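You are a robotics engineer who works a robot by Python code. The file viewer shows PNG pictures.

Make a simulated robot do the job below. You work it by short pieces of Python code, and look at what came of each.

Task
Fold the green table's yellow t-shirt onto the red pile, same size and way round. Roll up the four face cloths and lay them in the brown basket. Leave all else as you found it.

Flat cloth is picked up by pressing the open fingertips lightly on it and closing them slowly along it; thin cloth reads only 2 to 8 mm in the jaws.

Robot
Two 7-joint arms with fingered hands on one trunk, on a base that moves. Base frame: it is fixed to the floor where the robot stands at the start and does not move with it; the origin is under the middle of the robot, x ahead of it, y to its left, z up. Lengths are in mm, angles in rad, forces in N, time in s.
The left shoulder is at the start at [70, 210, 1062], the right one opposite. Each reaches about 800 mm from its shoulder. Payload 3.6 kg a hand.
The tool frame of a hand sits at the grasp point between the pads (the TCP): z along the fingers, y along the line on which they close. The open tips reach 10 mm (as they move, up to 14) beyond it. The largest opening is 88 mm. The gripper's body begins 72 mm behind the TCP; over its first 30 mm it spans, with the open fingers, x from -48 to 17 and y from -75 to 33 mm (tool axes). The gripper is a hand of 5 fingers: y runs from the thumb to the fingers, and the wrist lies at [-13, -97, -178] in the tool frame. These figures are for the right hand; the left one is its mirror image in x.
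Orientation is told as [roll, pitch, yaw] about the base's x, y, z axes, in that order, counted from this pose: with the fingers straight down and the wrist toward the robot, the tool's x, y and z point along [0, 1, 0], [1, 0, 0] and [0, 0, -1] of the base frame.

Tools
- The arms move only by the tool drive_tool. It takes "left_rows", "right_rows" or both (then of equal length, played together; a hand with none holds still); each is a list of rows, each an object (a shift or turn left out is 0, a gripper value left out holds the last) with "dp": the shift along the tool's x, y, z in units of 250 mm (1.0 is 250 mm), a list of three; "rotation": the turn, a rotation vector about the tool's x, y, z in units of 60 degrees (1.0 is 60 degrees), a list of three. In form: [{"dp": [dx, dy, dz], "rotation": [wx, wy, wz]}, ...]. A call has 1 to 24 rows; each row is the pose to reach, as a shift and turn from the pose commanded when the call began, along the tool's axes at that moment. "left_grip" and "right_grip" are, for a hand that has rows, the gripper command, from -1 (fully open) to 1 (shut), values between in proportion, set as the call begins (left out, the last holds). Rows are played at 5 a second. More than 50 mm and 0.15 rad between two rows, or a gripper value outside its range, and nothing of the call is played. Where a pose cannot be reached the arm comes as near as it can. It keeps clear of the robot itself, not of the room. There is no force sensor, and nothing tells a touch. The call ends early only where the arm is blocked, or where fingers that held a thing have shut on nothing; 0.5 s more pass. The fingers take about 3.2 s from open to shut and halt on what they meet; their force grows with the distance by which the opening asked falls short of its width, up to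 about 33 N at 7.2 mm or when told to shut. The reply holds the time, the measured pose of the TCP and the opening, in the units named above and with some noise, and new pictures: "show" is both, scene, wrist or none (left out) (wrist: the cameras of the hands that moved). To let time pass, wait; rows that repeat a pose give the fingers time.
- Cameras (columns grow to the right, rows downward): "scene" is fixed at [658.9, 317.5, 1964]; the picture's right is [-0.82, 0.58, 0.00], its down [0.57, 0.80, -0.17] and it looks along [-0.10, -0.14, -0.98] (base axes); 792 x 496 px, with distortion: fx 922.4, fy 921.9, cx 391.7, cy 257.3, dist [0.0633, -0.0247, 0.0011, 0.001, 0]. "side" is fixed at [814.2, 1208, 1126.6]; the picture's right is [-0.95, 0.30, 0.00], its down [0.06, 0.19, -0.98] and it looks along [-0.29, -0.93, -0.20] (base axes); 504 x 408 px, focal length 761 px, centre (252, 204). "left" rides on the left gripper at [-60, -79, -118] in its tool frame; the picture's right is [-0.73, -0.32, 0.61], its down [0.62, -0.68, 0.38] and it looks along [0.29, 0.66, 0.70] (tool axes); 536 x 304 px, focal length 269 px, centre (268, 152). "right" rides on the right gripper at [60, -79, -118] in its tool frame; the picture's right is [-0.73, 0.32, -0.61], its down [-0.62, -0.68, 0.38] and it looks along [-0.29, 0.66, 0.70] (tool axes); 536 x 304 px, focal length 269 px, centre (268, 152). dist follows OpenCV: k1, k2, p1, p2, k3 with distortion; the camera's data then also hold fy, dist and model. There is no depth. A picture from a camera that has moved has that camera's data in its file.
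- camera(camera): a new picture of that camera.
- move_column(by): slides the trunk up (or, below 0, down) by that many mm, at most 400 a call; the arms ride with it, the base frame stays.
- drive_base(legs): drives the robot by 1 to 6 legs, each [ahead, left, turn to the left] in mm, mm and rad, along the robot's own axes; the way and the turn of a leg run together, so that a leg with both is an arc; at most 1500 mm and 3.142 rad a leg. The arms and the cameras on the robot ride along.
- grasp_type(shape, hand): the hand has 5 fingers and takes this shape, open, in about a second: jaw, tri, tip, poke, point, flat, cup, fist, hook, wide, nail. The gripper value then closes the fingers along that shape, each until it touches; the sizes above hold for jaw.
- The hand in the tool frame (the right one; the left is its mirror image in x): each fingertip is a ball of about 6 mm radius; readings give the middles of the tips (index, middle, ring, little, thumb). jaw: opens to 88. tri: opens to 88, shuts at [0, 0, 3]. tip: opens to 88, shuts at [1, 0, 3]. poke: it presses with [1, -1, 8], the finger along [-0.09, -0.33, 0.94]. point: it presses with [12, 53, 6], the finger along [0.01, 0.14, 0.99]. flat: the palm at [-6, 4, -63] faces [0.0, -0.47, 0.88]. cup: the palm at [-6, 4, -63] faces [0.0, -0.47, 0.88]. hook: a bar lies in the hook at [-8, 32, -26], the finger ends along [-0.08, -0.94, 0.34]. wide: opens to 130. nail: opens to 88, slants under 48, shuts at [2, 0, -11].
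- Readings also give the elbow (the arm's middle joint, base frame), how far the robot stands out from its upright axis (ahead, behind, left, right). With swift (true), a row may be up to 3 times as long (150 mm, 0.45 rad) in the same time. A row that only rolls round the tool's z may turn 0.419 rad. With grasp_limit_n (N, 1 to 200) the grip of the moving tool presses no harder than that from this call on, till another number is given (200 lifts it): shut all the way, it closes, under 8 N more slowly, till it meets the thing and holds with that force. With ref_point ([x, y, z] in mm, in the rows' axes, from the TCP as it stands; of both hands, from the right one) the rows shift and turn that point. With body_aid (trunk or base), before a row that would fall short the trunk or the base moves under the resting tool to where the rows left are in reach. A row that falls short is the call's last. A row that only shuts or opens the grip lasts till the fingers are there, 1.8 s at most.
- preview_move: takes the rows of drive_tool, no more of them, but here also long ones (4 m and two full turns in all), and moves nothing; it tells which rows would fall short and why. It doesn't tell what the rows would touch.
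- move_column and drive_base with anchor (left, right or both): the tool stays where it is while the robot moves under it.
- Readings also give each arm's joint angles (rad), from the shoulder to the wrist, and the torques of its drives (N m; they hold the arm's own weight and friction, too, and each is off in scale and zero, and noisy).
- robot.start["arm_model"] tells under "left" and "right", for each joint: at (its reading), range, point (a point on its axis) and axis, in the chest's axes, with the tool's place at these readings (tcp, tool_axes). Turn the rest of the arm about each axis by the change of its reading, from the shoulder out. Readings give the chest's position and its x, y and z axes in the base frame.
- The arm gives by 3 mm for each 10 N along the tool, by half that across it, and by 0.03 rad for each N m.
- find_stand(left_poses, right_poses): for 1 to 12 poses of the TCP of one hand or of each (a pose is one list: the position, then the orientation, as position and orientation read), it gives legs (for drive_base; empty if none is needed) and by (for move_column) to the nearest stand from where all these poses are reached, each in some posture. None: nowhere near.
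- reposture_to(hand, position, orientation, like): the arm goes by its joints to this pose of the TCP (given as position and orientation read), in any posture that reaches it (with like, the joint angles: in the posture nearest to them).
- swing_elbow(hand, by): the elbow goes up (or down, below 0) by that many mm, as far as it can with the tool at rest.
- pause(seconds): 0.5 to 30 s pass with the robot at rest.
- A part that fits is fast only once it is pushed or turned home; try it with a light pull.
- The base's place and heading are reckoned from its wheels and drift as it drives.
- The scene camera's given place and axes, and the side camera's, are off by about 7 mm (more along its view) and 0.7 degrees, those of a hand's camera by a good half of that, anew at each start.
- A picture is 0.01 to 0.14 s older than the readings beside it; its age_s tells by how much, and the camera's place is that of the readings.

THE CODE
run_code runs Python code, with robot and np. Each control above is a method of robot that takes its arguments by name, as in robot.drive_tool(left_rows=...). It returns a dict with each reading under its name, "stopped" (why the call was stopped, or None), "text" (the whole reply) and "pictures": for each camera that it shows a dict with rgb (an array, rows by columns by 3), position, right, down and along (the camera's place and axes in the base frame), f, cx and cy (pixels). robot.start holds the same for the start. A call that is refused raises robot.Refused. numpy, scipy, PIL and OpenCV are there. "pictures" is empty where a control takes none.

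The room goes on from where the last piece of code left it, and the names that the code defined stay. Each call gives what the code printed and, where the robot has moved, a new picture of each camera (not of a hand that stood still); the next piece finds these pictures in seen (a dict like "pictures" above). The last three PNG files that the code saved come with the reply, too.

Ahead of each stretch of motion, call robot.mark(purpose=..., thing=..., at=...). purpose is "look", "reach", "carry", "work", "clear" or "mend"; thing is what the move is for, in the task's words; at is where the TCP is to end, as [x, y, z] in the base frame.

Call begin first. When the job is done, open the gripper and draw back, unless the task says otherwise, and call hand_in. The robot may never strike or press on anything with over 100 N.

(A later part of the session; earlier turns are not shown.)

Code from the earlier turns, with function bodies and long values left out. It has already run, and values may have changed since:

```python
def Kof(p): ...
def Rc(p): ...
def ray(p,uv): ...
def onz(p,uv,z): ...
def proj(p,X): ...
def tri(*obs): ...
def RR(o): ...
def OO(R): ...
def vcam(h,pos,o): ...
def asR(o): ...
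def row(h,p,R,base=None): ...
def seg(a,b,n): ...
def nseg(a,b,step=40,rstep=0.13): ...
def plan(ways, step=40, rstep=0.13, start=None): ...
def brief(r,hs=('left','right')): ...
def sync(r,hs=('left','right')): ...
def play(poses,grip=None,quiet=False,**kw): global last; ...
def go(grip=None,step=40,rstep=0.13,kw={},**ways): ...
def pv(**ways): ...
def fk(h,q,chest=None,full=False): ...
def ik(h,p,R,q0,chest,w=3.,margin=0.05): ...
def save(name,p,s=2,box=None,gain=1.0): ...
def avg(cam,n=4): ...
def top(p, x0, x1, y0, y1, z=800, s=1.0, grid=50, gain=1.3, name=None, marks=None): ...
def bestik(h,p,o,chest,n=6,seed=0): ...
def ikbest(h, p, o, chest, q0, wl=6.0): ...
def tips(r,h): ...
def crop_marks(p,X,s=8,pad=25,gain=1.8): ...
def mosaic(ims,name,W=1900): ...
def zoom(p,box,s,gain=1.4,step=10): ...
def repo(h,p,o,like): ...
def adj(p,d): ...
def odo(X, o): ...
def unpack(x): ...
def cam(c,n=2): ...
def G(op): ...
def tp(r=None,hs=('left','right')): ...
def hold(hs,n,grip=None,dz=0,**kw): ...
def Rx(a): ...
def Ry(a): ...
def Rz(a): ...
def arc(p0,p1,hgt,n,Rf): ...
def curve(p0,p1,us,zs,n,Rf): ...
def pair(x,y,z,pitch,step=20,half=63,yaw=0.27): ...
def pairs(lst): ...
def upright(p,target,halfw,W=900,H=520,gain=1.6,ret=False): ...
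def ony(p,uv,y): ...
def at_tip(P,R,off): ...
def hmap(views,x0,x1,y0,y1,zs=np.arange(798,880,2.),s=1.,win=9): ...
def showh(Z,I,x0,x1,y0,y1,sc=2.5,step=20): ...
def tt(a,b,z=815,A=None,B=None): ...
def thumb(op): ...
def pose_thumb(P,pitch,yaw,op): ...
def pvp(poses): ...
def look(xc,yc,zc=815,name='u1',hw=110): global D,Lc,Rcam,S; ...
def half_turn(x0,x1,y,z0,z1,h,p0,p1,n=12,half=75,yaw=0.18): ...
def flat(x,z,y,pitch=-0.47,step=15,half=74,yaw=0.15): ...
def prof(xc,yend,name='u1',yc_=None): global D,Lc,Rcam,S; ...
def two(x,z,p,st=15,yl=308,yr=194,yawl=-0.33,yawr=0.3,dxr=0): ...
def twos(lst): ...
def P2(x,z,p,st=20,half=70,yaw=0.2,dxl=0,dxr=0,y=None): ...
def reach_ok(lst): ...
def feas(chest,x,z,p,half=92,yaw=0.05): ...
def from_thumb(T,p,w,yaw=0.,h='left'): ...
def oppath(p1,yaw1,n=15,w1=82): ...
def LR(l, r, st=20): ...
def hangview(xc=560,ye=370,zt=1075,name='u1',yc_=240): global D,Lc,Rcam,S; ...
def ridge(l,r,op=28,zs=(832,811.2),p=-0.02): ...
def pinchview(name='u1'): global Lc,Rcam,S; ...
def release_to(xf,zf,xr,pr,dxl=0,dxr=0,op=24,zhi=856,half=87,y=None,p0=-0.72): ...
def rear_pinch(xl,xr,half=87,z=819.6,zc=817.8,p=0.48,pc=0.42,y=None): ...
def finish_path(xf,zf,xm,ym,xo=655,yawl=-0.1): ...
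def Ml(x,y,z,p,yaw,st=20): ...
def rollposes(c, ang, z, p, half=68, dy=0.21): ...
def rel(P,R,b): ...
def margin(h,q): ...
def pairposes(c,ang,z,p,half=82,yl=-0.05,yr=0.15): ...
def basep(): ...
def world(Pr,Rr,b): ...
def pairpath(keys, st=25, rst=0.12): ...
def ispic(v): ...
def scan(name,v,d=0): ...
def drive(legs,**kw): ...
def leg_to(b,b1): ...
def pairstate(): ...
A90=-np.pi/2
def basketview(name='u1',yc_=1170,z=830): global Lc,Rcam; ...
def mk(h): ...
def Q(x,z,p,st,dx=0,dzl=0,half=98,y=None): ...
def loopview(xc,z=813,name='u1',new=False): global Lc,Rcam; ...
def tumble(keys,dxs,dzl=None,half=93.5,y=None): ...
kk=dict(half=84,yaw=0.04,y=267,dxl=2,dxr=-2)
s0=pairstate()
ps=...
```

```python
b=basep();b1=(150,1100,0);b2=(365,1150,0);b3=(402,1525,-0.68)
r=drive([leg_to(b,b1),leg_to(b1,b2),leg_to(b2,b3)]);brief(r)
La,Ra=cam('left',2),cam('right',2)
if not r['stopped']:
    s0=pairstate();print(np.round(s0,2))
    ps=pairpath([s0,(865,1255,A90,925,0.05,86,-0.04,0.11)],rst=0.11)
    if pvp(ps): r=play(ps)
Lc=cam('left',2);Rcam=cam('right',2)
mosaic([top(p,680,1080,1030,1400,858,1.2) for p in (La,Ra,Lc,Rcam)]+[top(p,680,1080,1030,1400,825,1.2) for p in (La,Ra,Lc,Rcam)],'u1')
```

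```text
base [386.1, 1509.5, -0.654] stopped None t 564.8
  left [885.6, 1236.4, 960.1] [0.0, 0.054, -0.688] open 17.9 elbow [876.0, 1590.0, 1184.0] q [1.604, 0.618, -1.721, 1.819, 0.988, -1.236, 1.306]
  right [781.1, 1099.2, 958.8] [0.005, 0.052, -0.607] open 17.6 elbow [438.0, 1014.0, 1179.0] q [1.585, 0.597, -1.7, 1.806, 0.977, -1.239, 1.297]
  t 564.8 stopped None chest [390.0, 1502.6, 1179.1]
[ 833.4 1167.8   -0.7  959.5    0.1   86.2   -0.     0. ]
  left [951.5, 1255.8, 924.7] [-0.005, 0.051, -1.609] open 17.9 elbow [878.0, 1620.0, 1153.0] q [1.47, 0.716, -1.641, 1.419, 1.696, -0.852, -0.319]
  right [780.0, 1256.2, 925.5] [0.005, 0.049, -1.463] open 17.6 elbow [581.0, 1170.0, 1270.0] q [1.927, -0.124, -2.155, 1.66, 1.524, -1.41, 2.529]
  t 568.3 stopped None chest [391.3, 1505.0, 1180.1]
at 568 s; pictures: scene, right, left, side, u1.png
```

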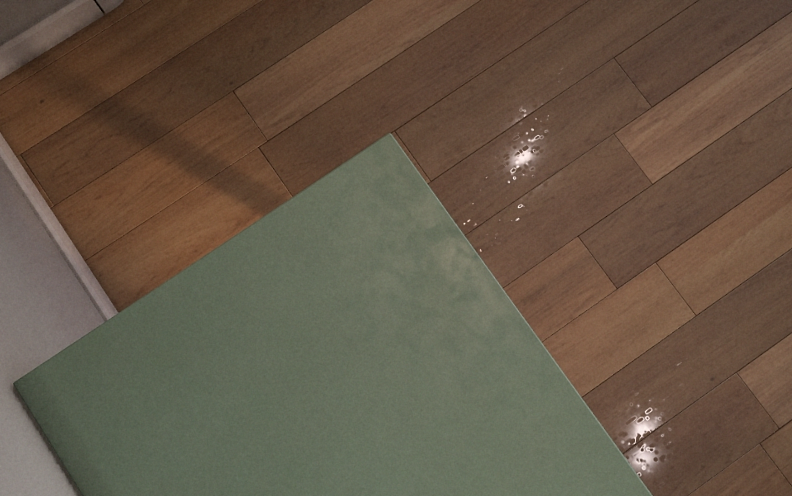

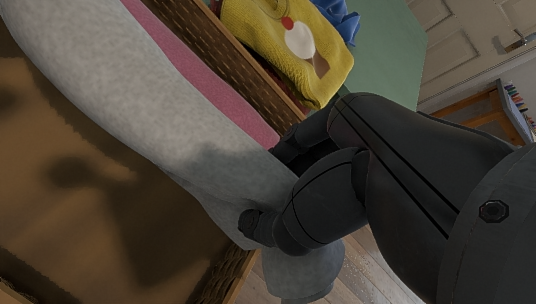

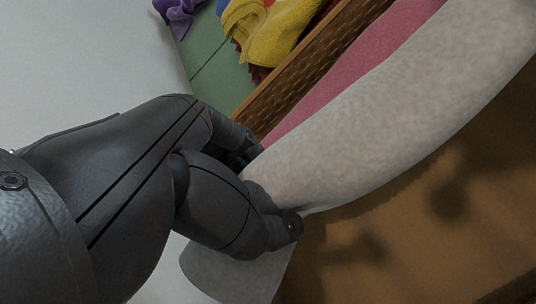

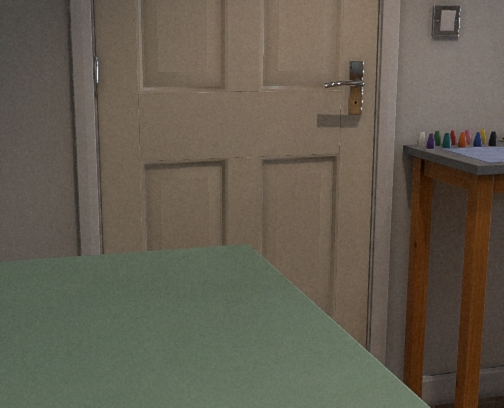

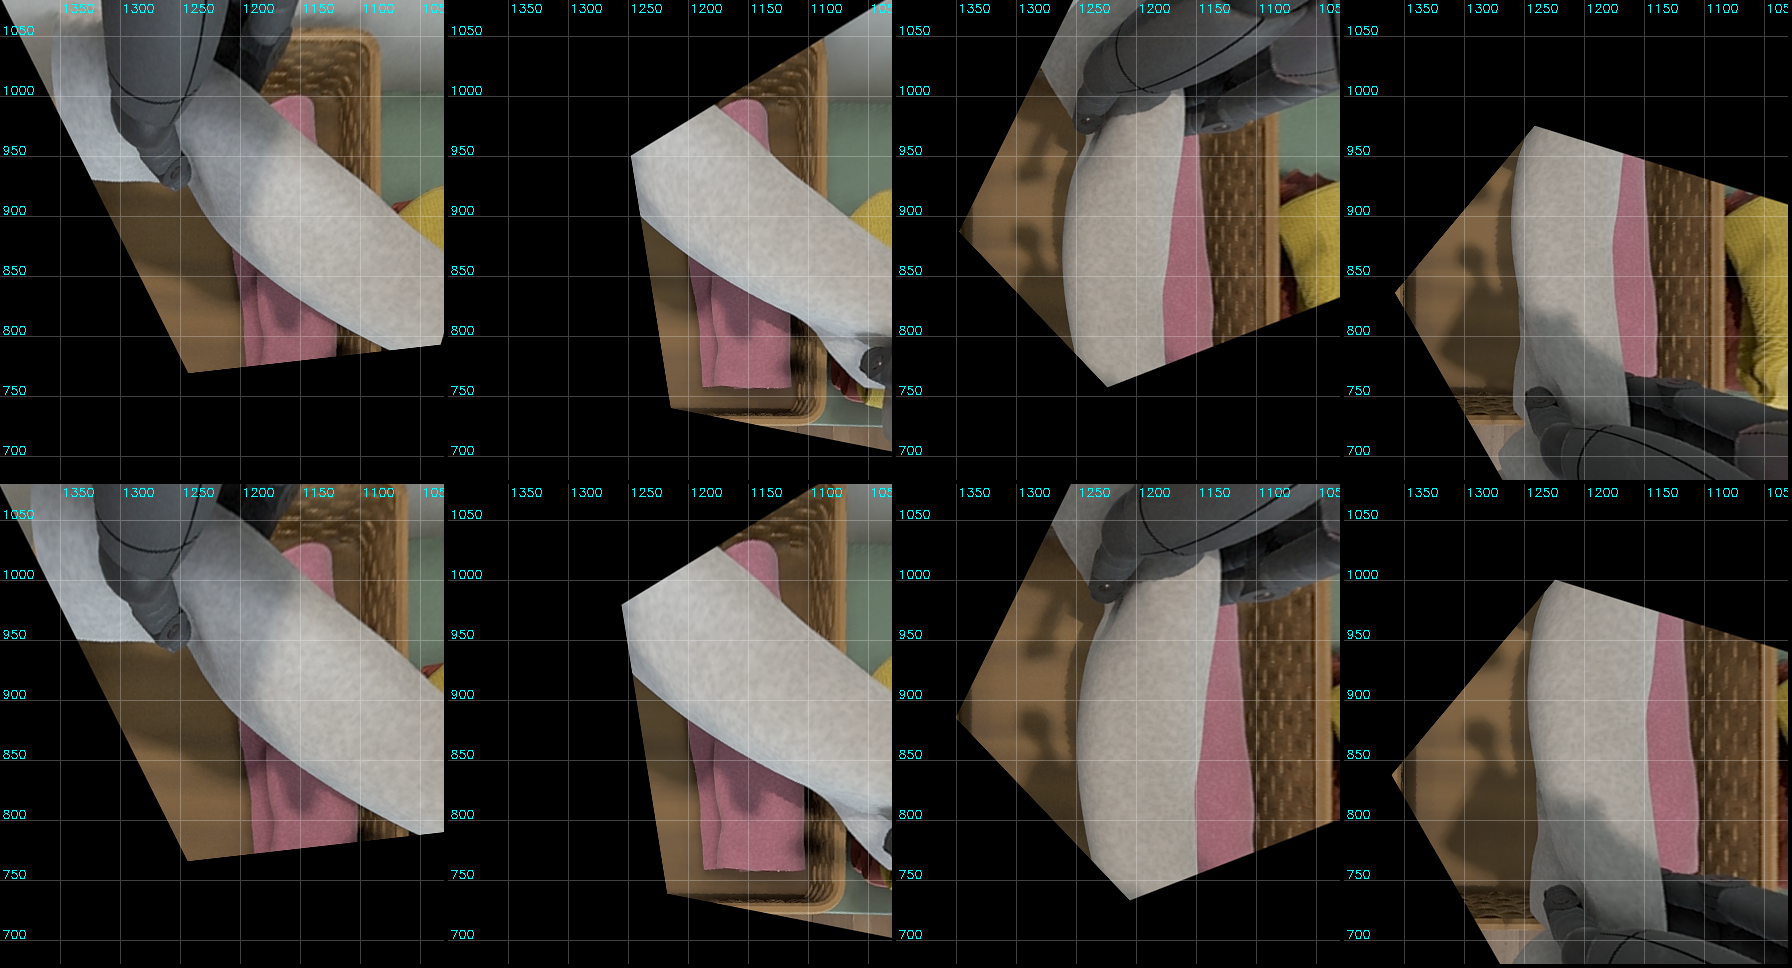

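```python
robot.mark(purpose='carry',thing='white face cloth (rolled) into the brown basket',at=[887,1192,823])
def K(y,z,p,st,x=887,half=84.5,yl=-0.04,yr=0.11): return (x,y,A90,z,p,half,yl,yr,st)
ps=pairpath([pairstate(),K(1243,866,0,20),K(1228,846,-.04,11),K(1212,830,-.09,9),K(1202,824,-.11,6),K(1192,823.5,-.11,5)])
if pvp(ps): r=play(ps);tp()
basketview(yc_=1190)
```

```text
left [972.0, 1192.7, 823.7] [0.007, -0.11, -1.613] open 17.9 elbow [852.0, 1556.0, 1077.0] q [1.201, 0.468, -1.511, 0.972, 1.841, -0.642, -0.731]
  right [803.1, 1192.6, 824.2] [-0.014, -0.113, -1.463] open 17.6 elbow [597.0, 1173.0, 1178.0] q [1.632, -0.171, -2.314, 1.375, 1.253, -1.417, 2.489]
  t 571.8 stopped None chest [391.3, 1504.8, 1179.2]
   left tool tips [[-4.3, 14.0, 3.6], [8.7, 16.7, 4.5], [22.3, 8.4, 0.4], [36.6, 10.9, -9.8], [0.7, -14.6, 1.8]] 
      z bottoms [815.6 815.1 818.4 828.9 814.3] tq [15.41, 0.47, 4.24, 0.31, 0.23, 0.47, -0.05]
   right tool tips [[4.8, 14.6, 2.8], [-8.8, 11.5, 2.7], [-23.3, 8.7, 1.5], [-35.8, 9.4, -9.9], [-0.3, -15.6, 1.6]] 
      z bottoms [817.  816.9 818.  829.6 814.9] tq [12.39, 1.05, 3.6, -1.39, -0.35, -0.45, 0.06]
at 572 s; pictures: scene, right, left, side, u1.png
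```

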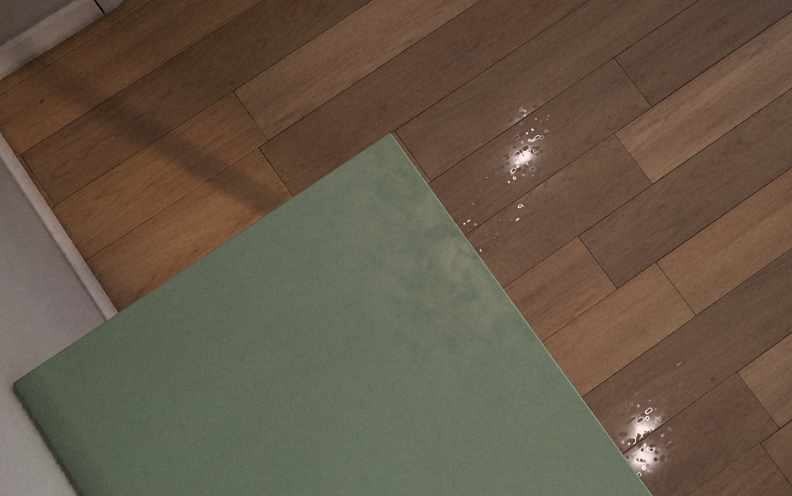

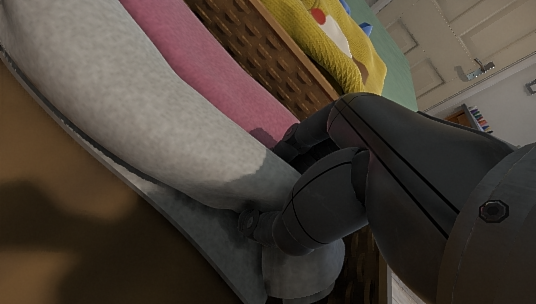

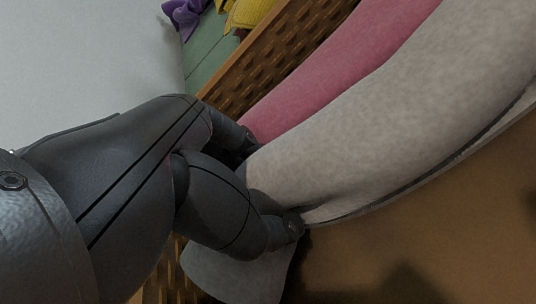

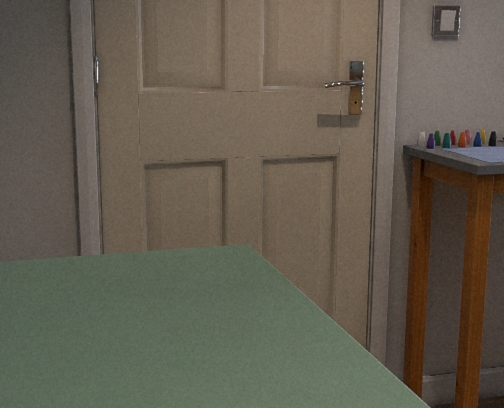

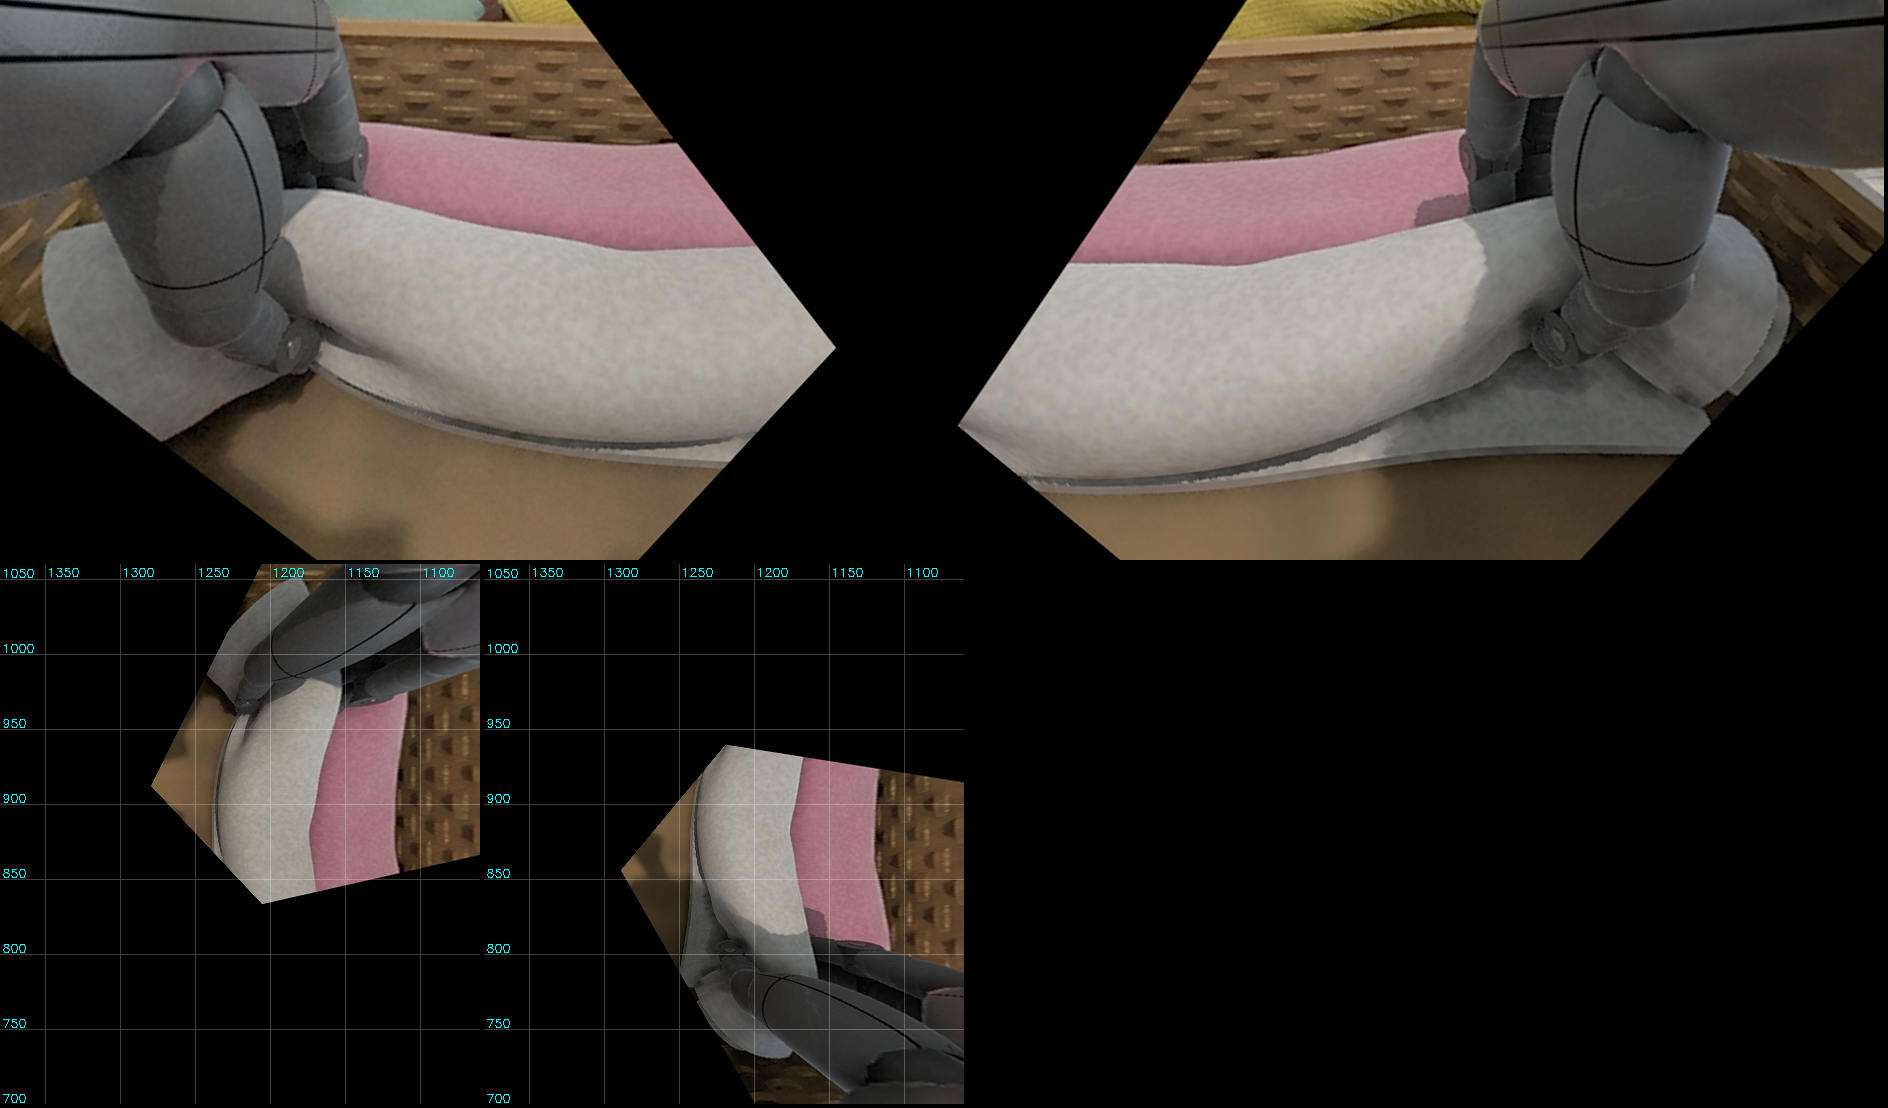

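```python
robot.mark(purpose='clear',thing='white face cloth in the basket',at=[860,1205,945])
k0=K(1192,823.5,-.11,5);k1=K(1187,823.5,-.11,5);k2=K(1194,827.5,-.07,1.05)
play(pairpath([k0,k1]),quiet=True)
r=play(pairpath([k1,k2]),{'left':G(58),'right':G(58)});tp()
basketview(yc_=1190)
```

```text
left [972.3, 1194.5, 827.1] [0.0, -0.07, -1.613] open 59.3 elbow [853.0, 1552.0, 1083.0] q [1.223, 0.457, -1.527, 0.962, 1.822, -0.684, -0.695]
  right [803.3, 1194.3, 827.5] [-0.007, -0.077, -1.463] open 57.7 elbow [594.0, 1166.0, 1181.0] q [1.641, -0.147, -2.292, 1.395, 1.258, -1.401, 2.48]
  t 575.0 stopped None chest [391.4, 1504.6, 1179.2]
   left tool tips [[-4.6, 34.6, 2.9], [9.4, 34.7, 4.2], [24.5, 35.1, -0.5], [36.0, 35.0, -9.8], [-0.2, -35.8, 3.2]] 
      z bottoms [820.6 819.3 824.1 833.3 815.4] tq [16.6, 1.75, 4.1, 0.6, 0.18, 0.35, 0.01]
   right tool tips [[5.6, 35.0, 2.5], [-9.2, 35.2, 3.1], [-23.2, 35.0, 0.1], [-36.5, 36.9, -11.6], [-0.3, -35.7, 2.3]] 
      z bottoms [821.7 821.2 824.3 836.2 816.5] tq [13.24, 0.22, 4.05, -1.41, -0.29, -0.42, -0.06]
at 575 s; pictures: scene, right, left, side, u1.png
```

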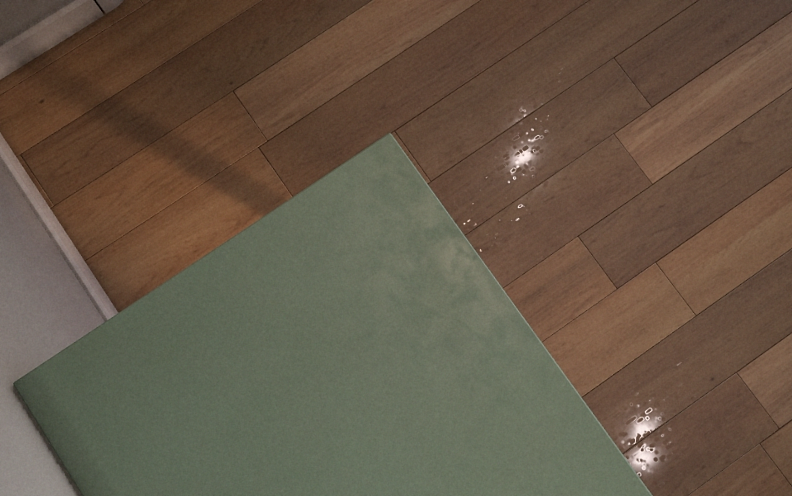

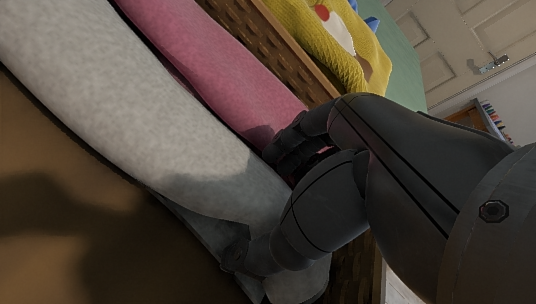

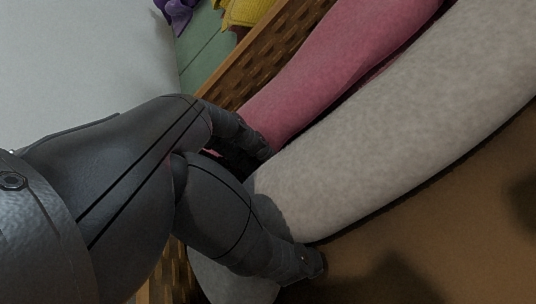

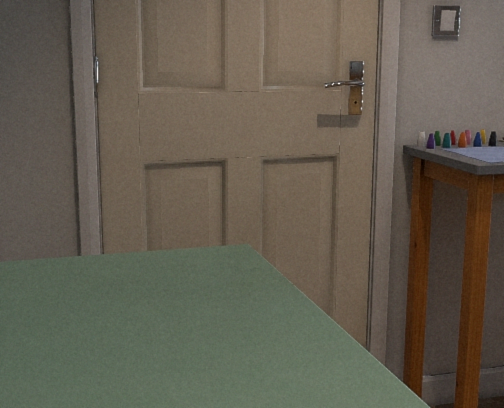

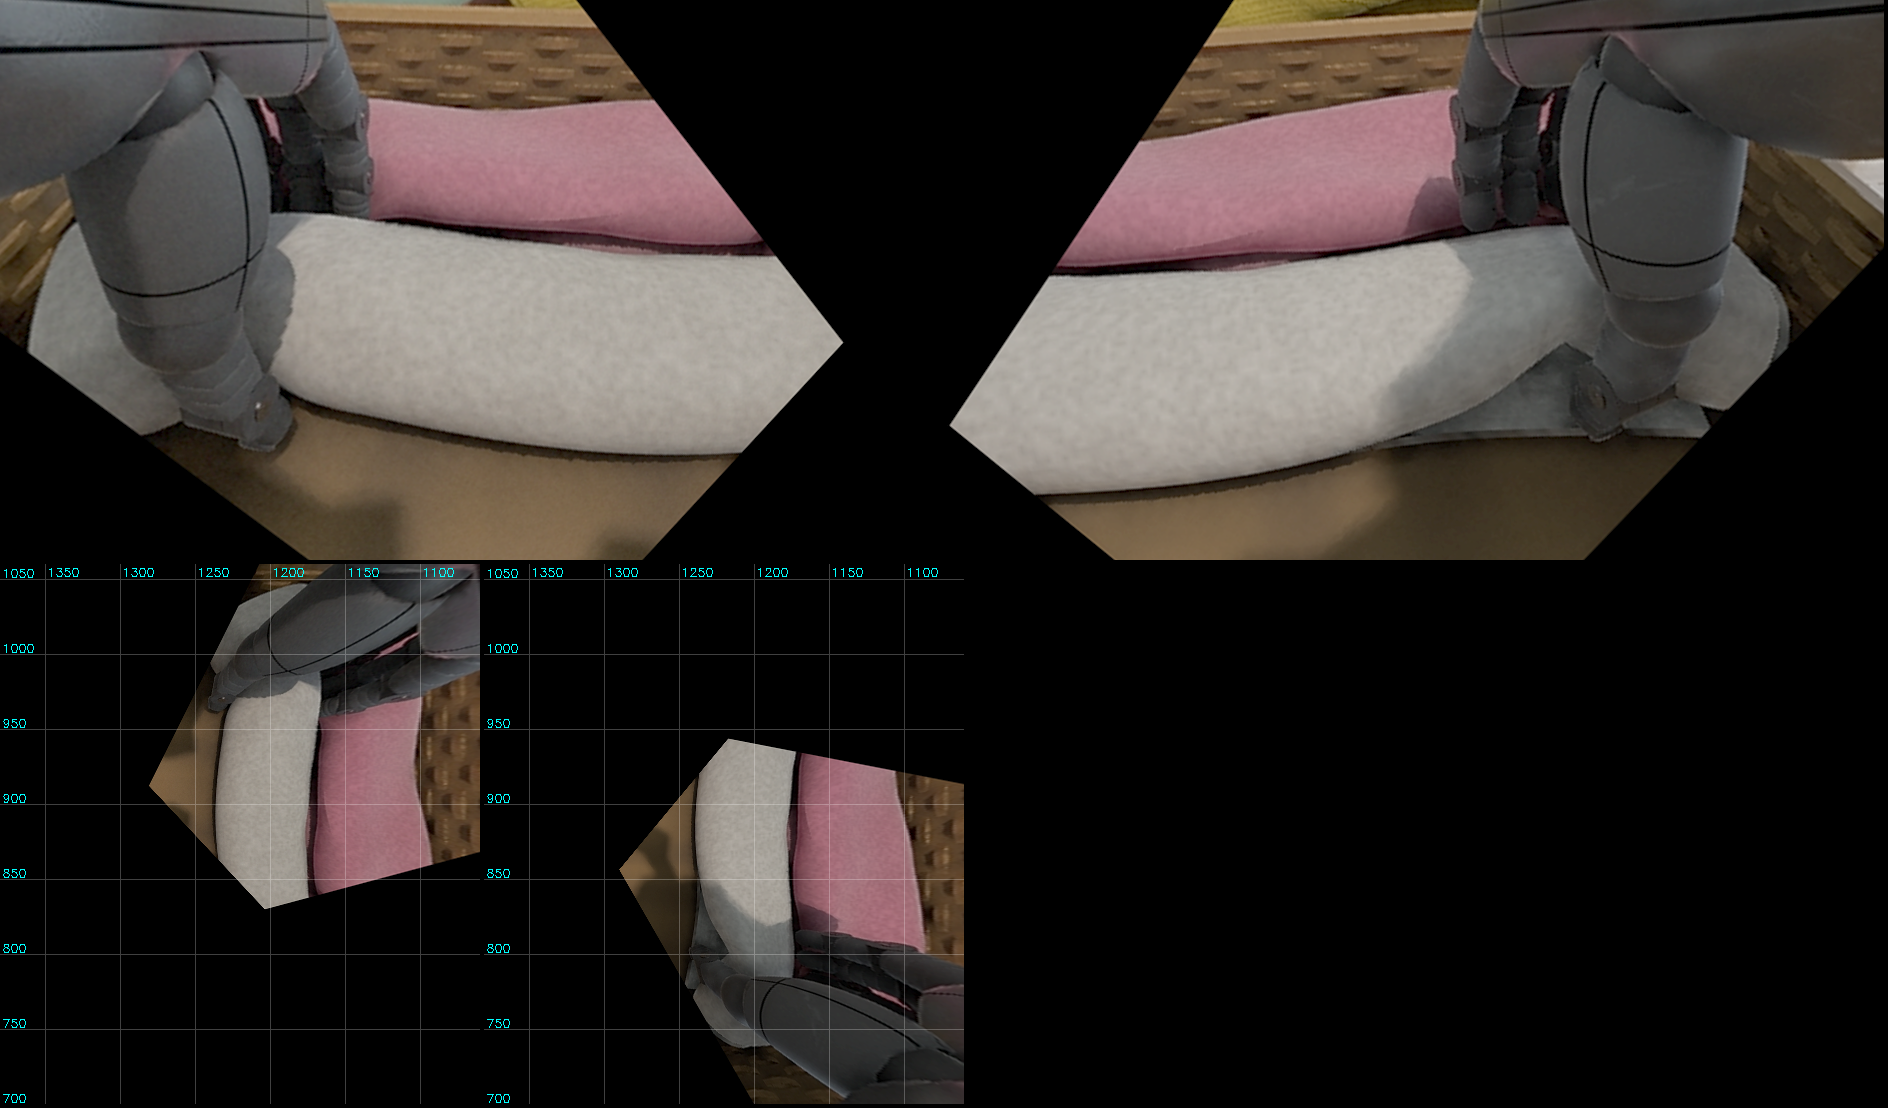

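```python
ps=pairpath([k2,K(1199,836,-.06,5),K(1200,858,-.03,8),K(1202,882,0,13),(850,1200,-1.3,950,0.08,87,-0.04,0.06,25)])
if pvp(ps): r=play(ps)
basketview(yc_=1180,z=825)
```

```text
left [934.2, 1225.0, 950.2] [0.0, 0.08, -1.337] open 59.3 elbow [877.0, 1595.0, 1181.0] q [1.597, 0.635, -1.744, 1.492, 1.482, -0.859, 0.223]
  right [766.4, 1178.4, 950.4] [0.005, 0.08, -1.241] open 58.1 elbow [527.0, 1107.0, 1296.0] q [2.018, 0.145, -2.21, 1.819, 1.395, -1.255, 2.248]
  t 577.7 stopped None chest [390.8, 1504.7, 1178.9]
at 578 s; pictures: scene, right, left, side, u1.png
```

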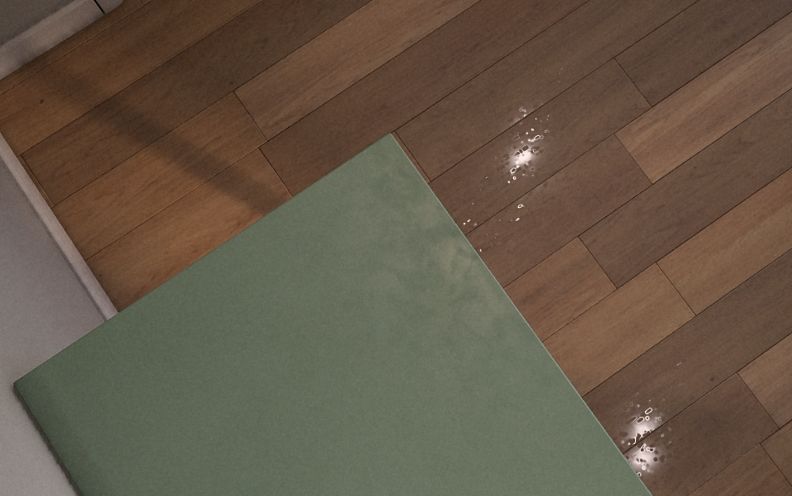

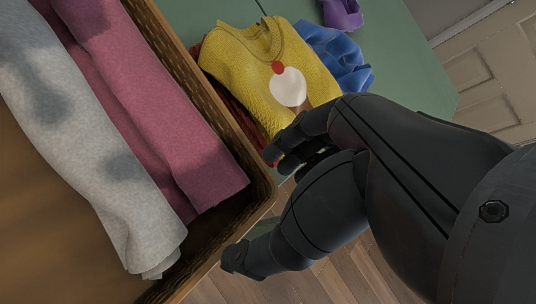

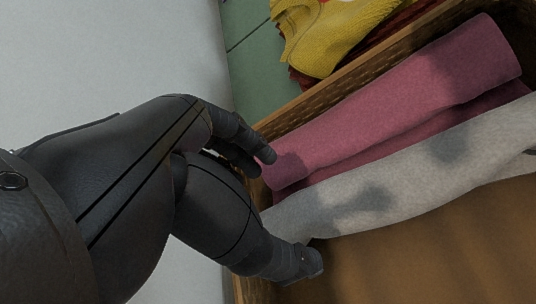

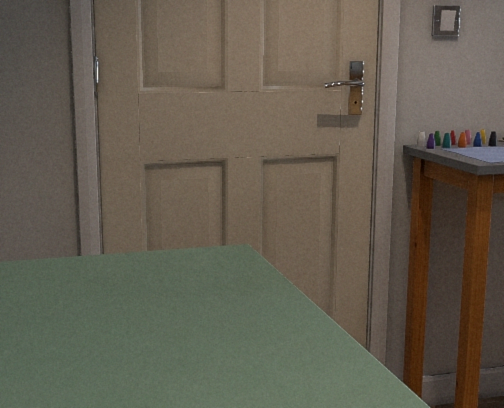

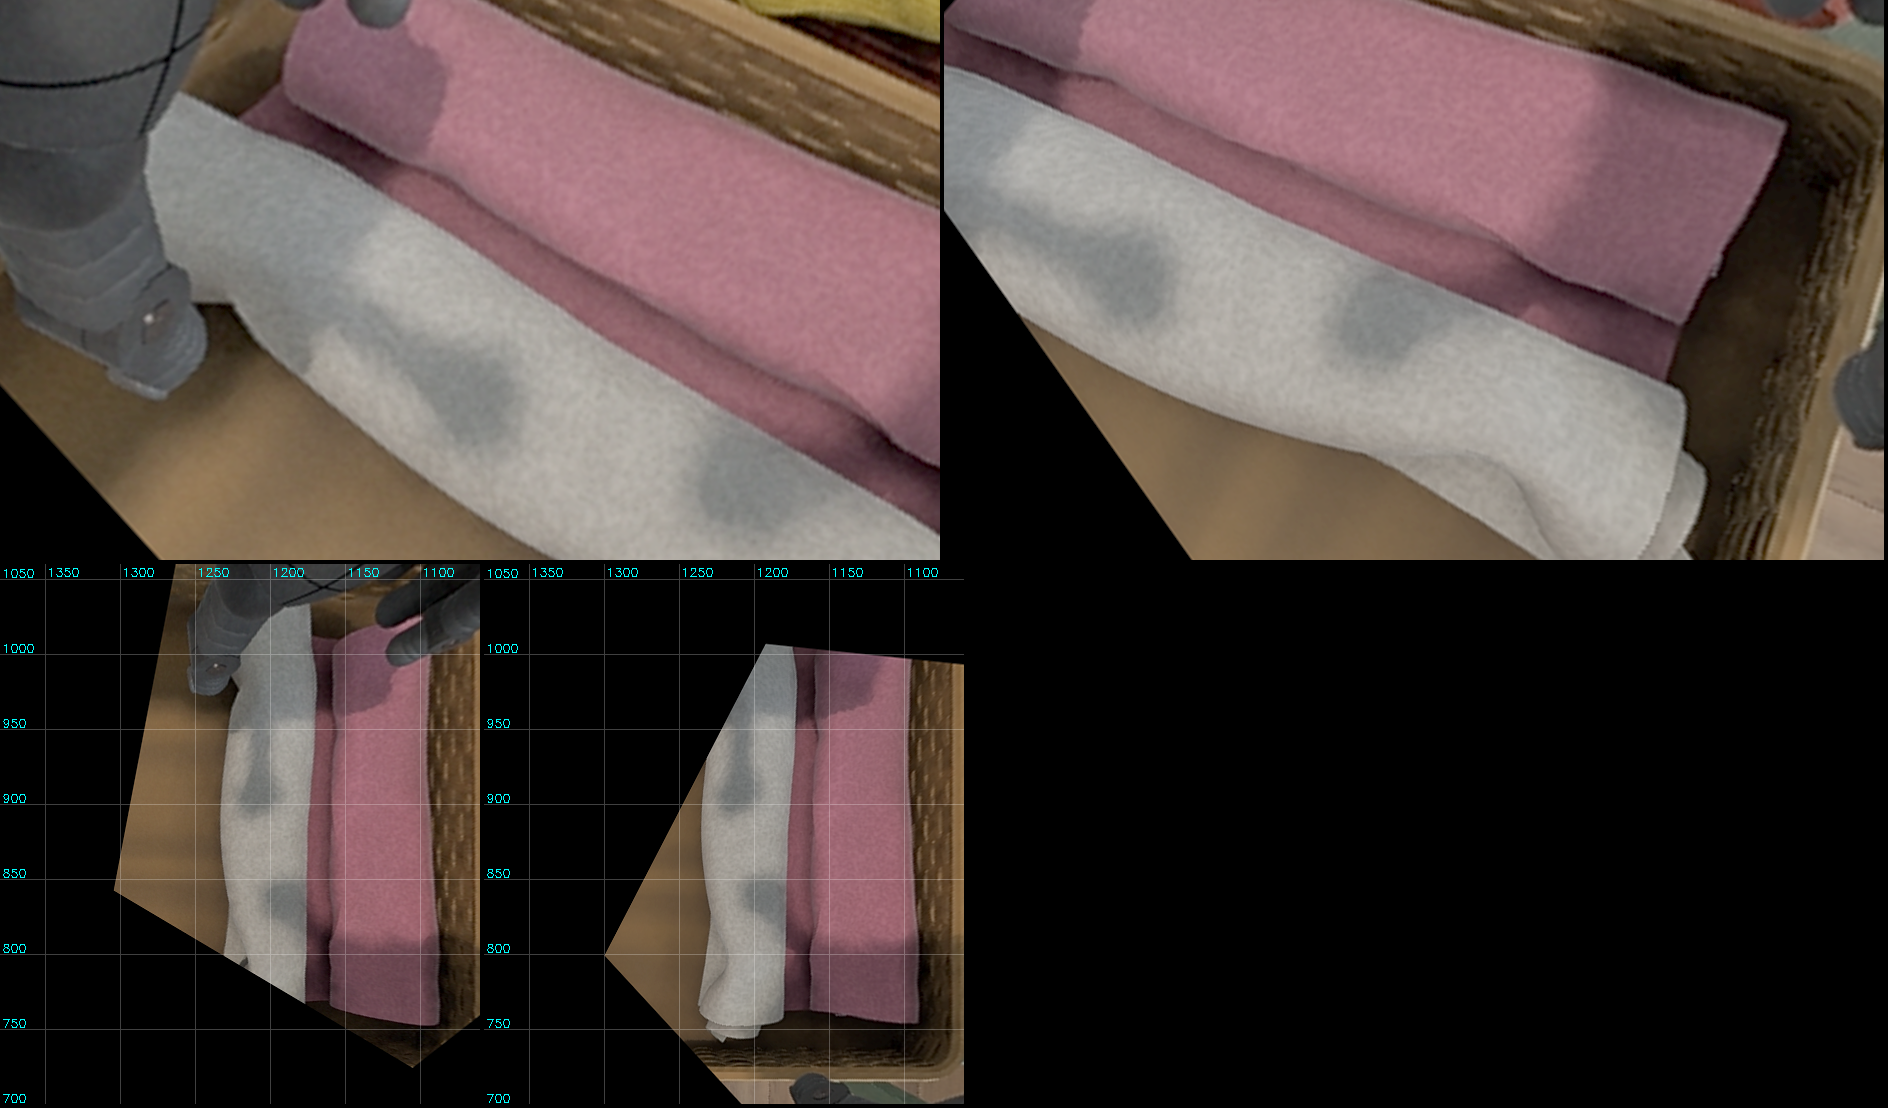

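```python
robot.mark(purpose='mend',thing='pink face cloth tail and white roll in the basket',at=[887,1174,818])
ps=pairpath([pairstate(),K(1202,880,0,25),K(1202,846,-.03,14),K(1201,823,-.02,8)])
if pvp(ps):
    play(ps,quiet=True)
    r=play(pairpath([K(1201,823,-.02,8),K(1200,822,0.04,0.3)]),{'left':G(36),'right':G(36)});tp()
basketview(yc_=1190)
```

```text
left [971.9, 1200.2, 822.1] [-0.002, 0.033, -1.613] open 19.1 elbow [851.0, 1537.0, 1094.0] q [1.272, 0.414, -1.618, 0.908, 1.826, -0.738, -0.648]
  right [802.8, 1200.6, 822.3] [0.002, 0.038, -1.463] open 22.2 elbow [579.0, 1140.0, 1161.0] q [1.555, -0.042, -2.147, 1.401, 1.182, -1.419, 2.405]
  t 581.9 stopped None chest [391.2, 1504.3, 1181.3]
   left tool tips [[-5.0, 13.9, 2.6], [9.7, 13.9, 3.1], [24.2, 10.8, 0.1], [36.3, 12.3, -8.8], [0.0, -12.7, 0.9]] 
      z bottoms [813.1 812.5 815.6 824.4 815.6] tq [15.94, 1.52, 3.83, -0.01, 0.06, 0.28, -0.04]
   right tool tips [[5.0, 15.7, 2.8], [-9.2, 20.4, 3.6], [-23.5, 14.5, -0.4], [-36.0, 17.4, -10.3], [0.7, -11.0, 0.7]] 
      z bottoms [812.9 811.9 816.1 825.9 816. ] tq [12.39, 0.15, 4.24, -0.8, -0.2, -0.26, -0.02]
at 582 s; pictures: scene, right, left, side, u1.png
```

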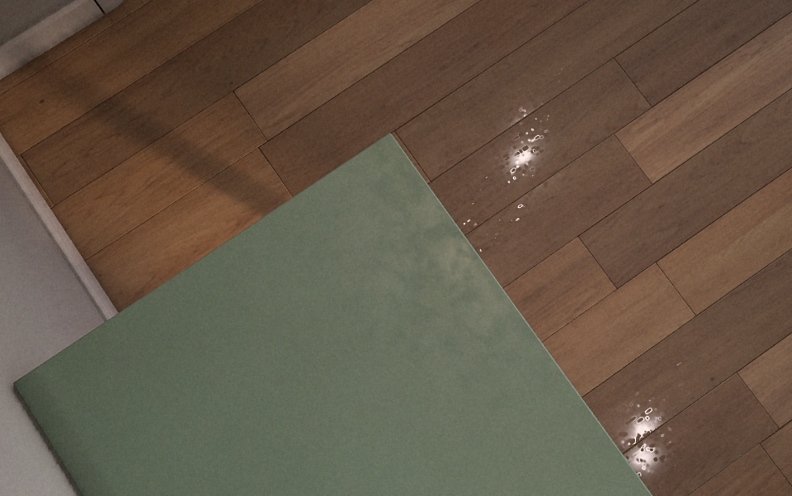

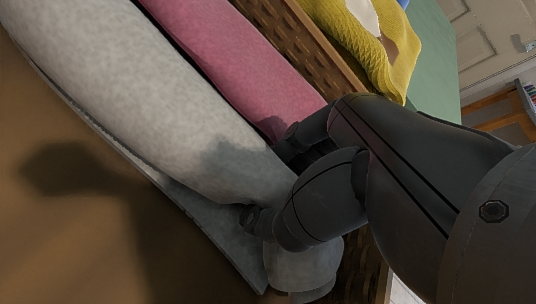

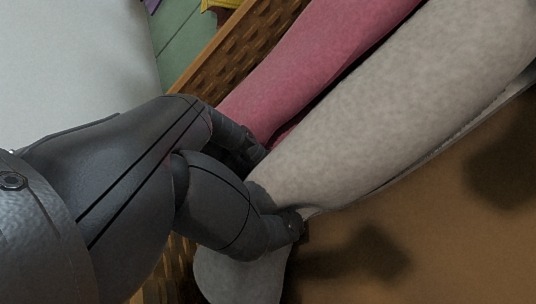

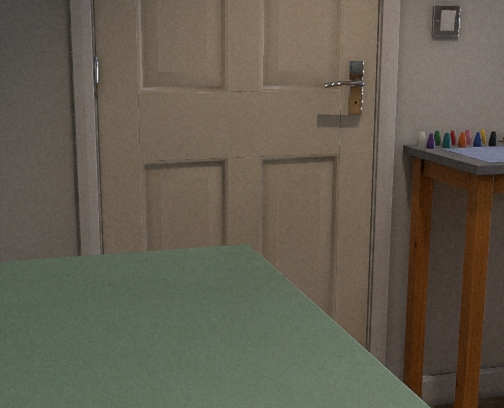

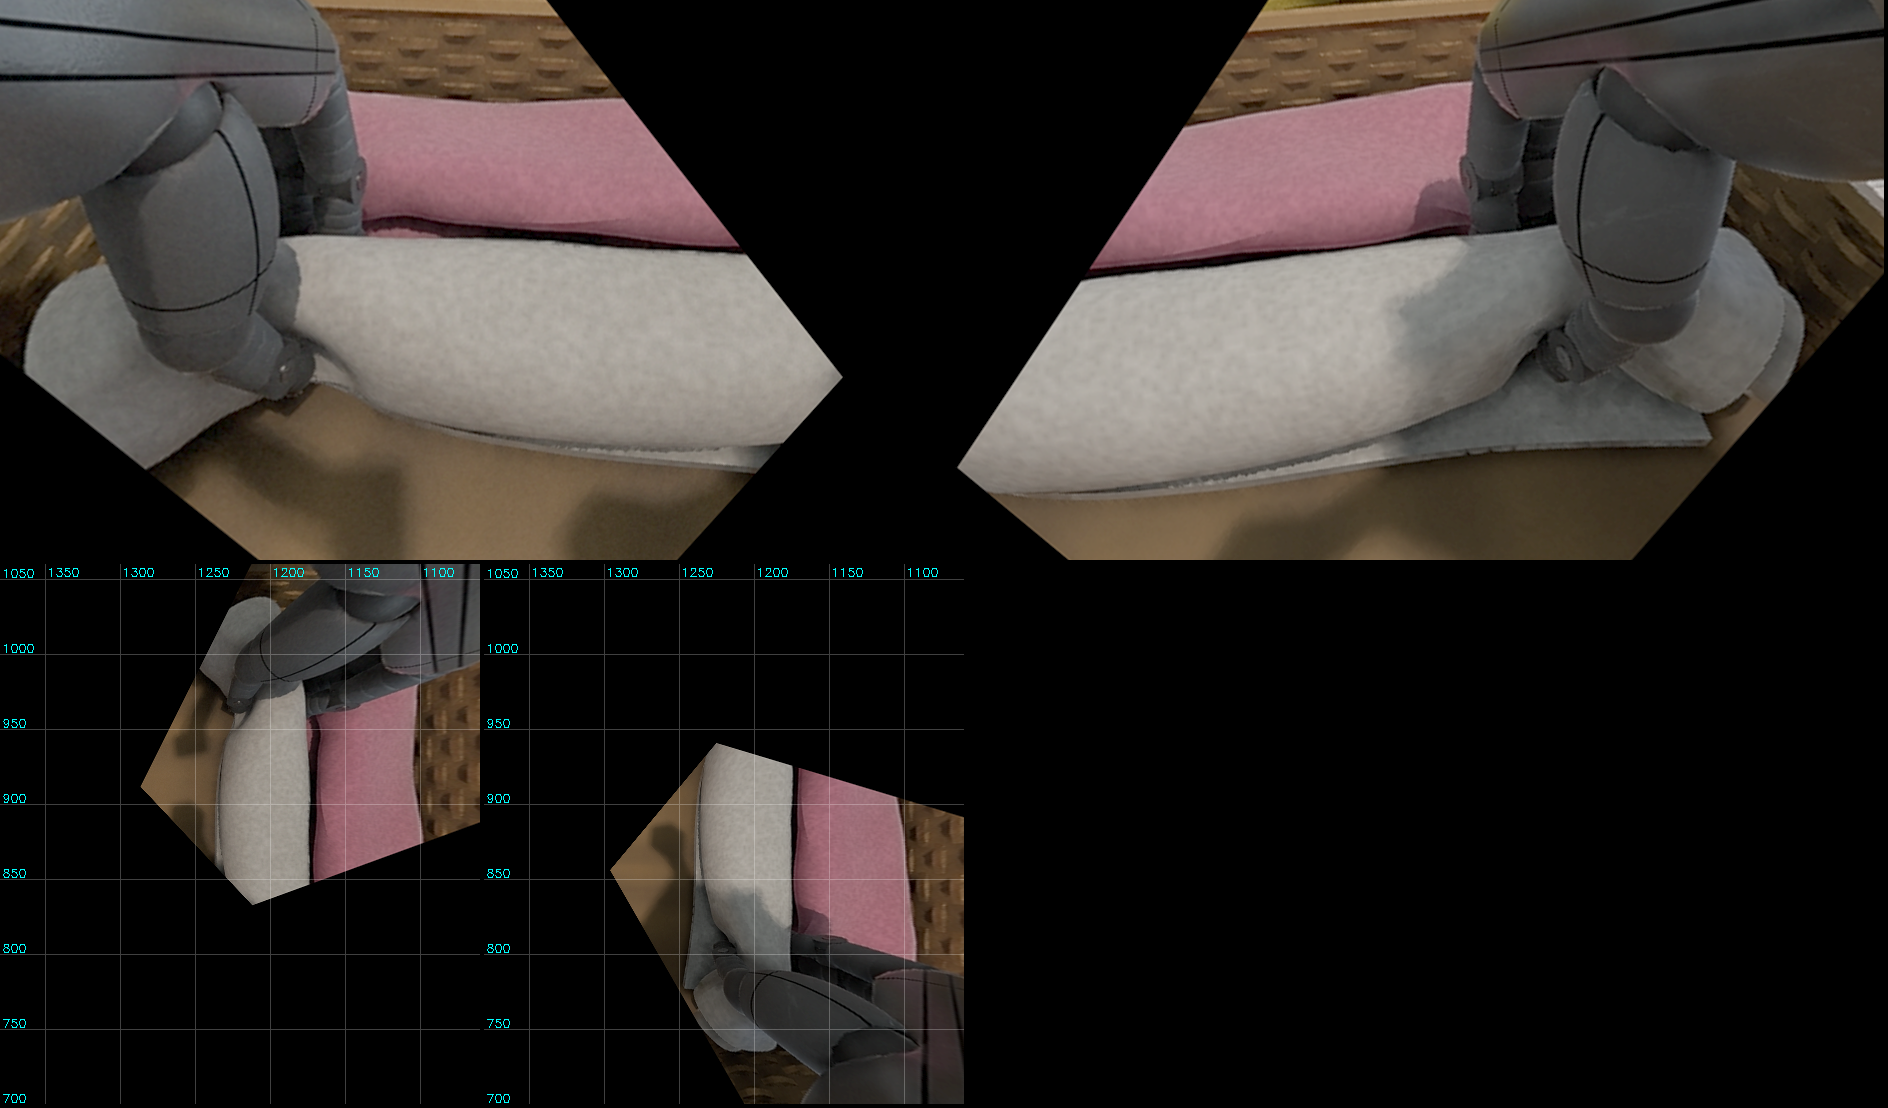

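```python
r=play(pairpath([K(1200,822,0.04,5),K(1200,817,0.04,2.6)]));tp()
```

```text
left [972.0, 1200.0, 818.7] [0.0, 0.031, -1.613] open 17.9 elbow [850.0, 1535.0, 1092.0] q [1.264, 0.407, -1.613, 0.892, 1.827, -0.737, -0.663]
  right [802.8, 1200.8, 817.7] [0.002, 0.038, -1.463] open 19.9 elbow [580.0, 1142.0, 1157.0] q [1.543, -0.045, -2.152, 1.388, 1.175, -1.414, 2.405]
  t 583.0 stopped None chest [390.5, 1504.7, 1181.4]
   left tool tips [[-5.3, 12.8, 2.9], [10.2, 12.6, 3.1], [23.4, 9.5, 0.8], [36.1, 9.3, -8.9], [0.3, -17.6, 1.5]] 
      z bottoms [809.4 809.2 811.6 821.3 811.7] tq [13.77, 1.88, 2.81, -0.19, -0.14, 0.18, -0.01]
   right tool tips [[5.0, 15.7, 2.8], [-9.7, 19.1, 2.6], [-22.2, 11.8, -0.4], [-35.4, 14.4, -10.3], [0.3, -13.9, 2.3]] 
      z bottoms [808.3 808.4 811.6 821.4 809.9] tq [12.18, -0.48, 4.23, -0.21, -0.13, -0.13, -0.03]
at 583 s; pictures: scene, right, left, side
```

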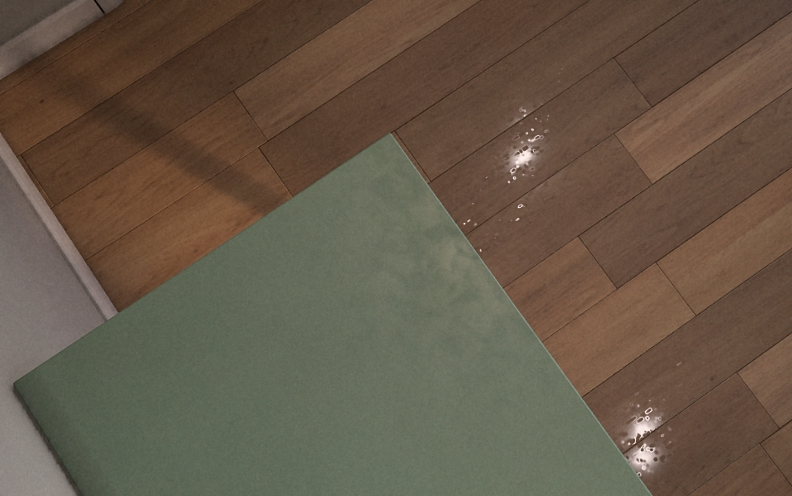

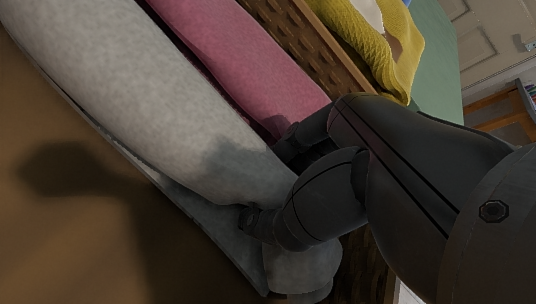

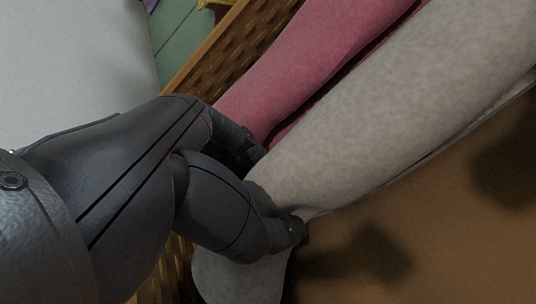

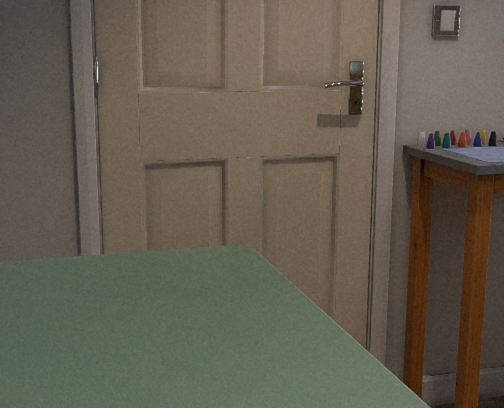

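```python
ps=pairpath([K(1200,817,0.04,5),K(1175,817,0.02,4.2)])
ps['right']=[(p-[0,0,0.9],R) for p,R in ps['right']]
if pvp(ps): r=play(ps);tp()
basketview(yc_=1165)
mosaic([top(Lc,800,1020,1050,1250,858,3,grid=20),top(Rcam,740,960,1050,1250,858,3,grid=20)],'u2')
```

```text
left [971.5, 1176.0, 818.3] [-0.002, 0.021, -1.614] open 17.9 elbow [837.0, 1506.0, 1087.0] q [1.253, 0.302, -1.573, 0.74, 1.852, -0.763, -0.728]
  right [803.0, 1175.8, 817.0] [0.0, 0.017, -1.461] open 19.5 elbow [576.0, 1134.0, 1162.0] q [1.564, -0.021, -2.192, 1.379, 1.176, -1.377, 2.381]
  t 585.0 stopped None chest [390.7, 1505.3, 1180.6]
   left tool tips [[-5.3, 12.8, 2.9], [9.6, 12.1, 3.2], [23.4, 8.0, 0.7], [36.1, 9.3, -8.9], [0.2, -17.7, 2.1]] 
      z bottoms [809.1 808.8 811.4 820.9 810.6] tq [14.99, 0.01, 3.34, -0.07, 0.21, 0.32, -0.08]
   right tool tips [[4.9, 15.9, 3.2], [-9.3, 17.7, 2.5], [-22.2, 11.8, -0.4], [-36.6, 13.6, -10.2], [0.3, -13.9, 2.3]] 
      z bottoms [807.5 808.2 811.2 821.  808.9] tq [11.99, 1.23, 4.04, -1.24, -0.23, -0.31, -0.07]
at 585 s; pictures: scene, right, left, side, u1.png, u2.png
```

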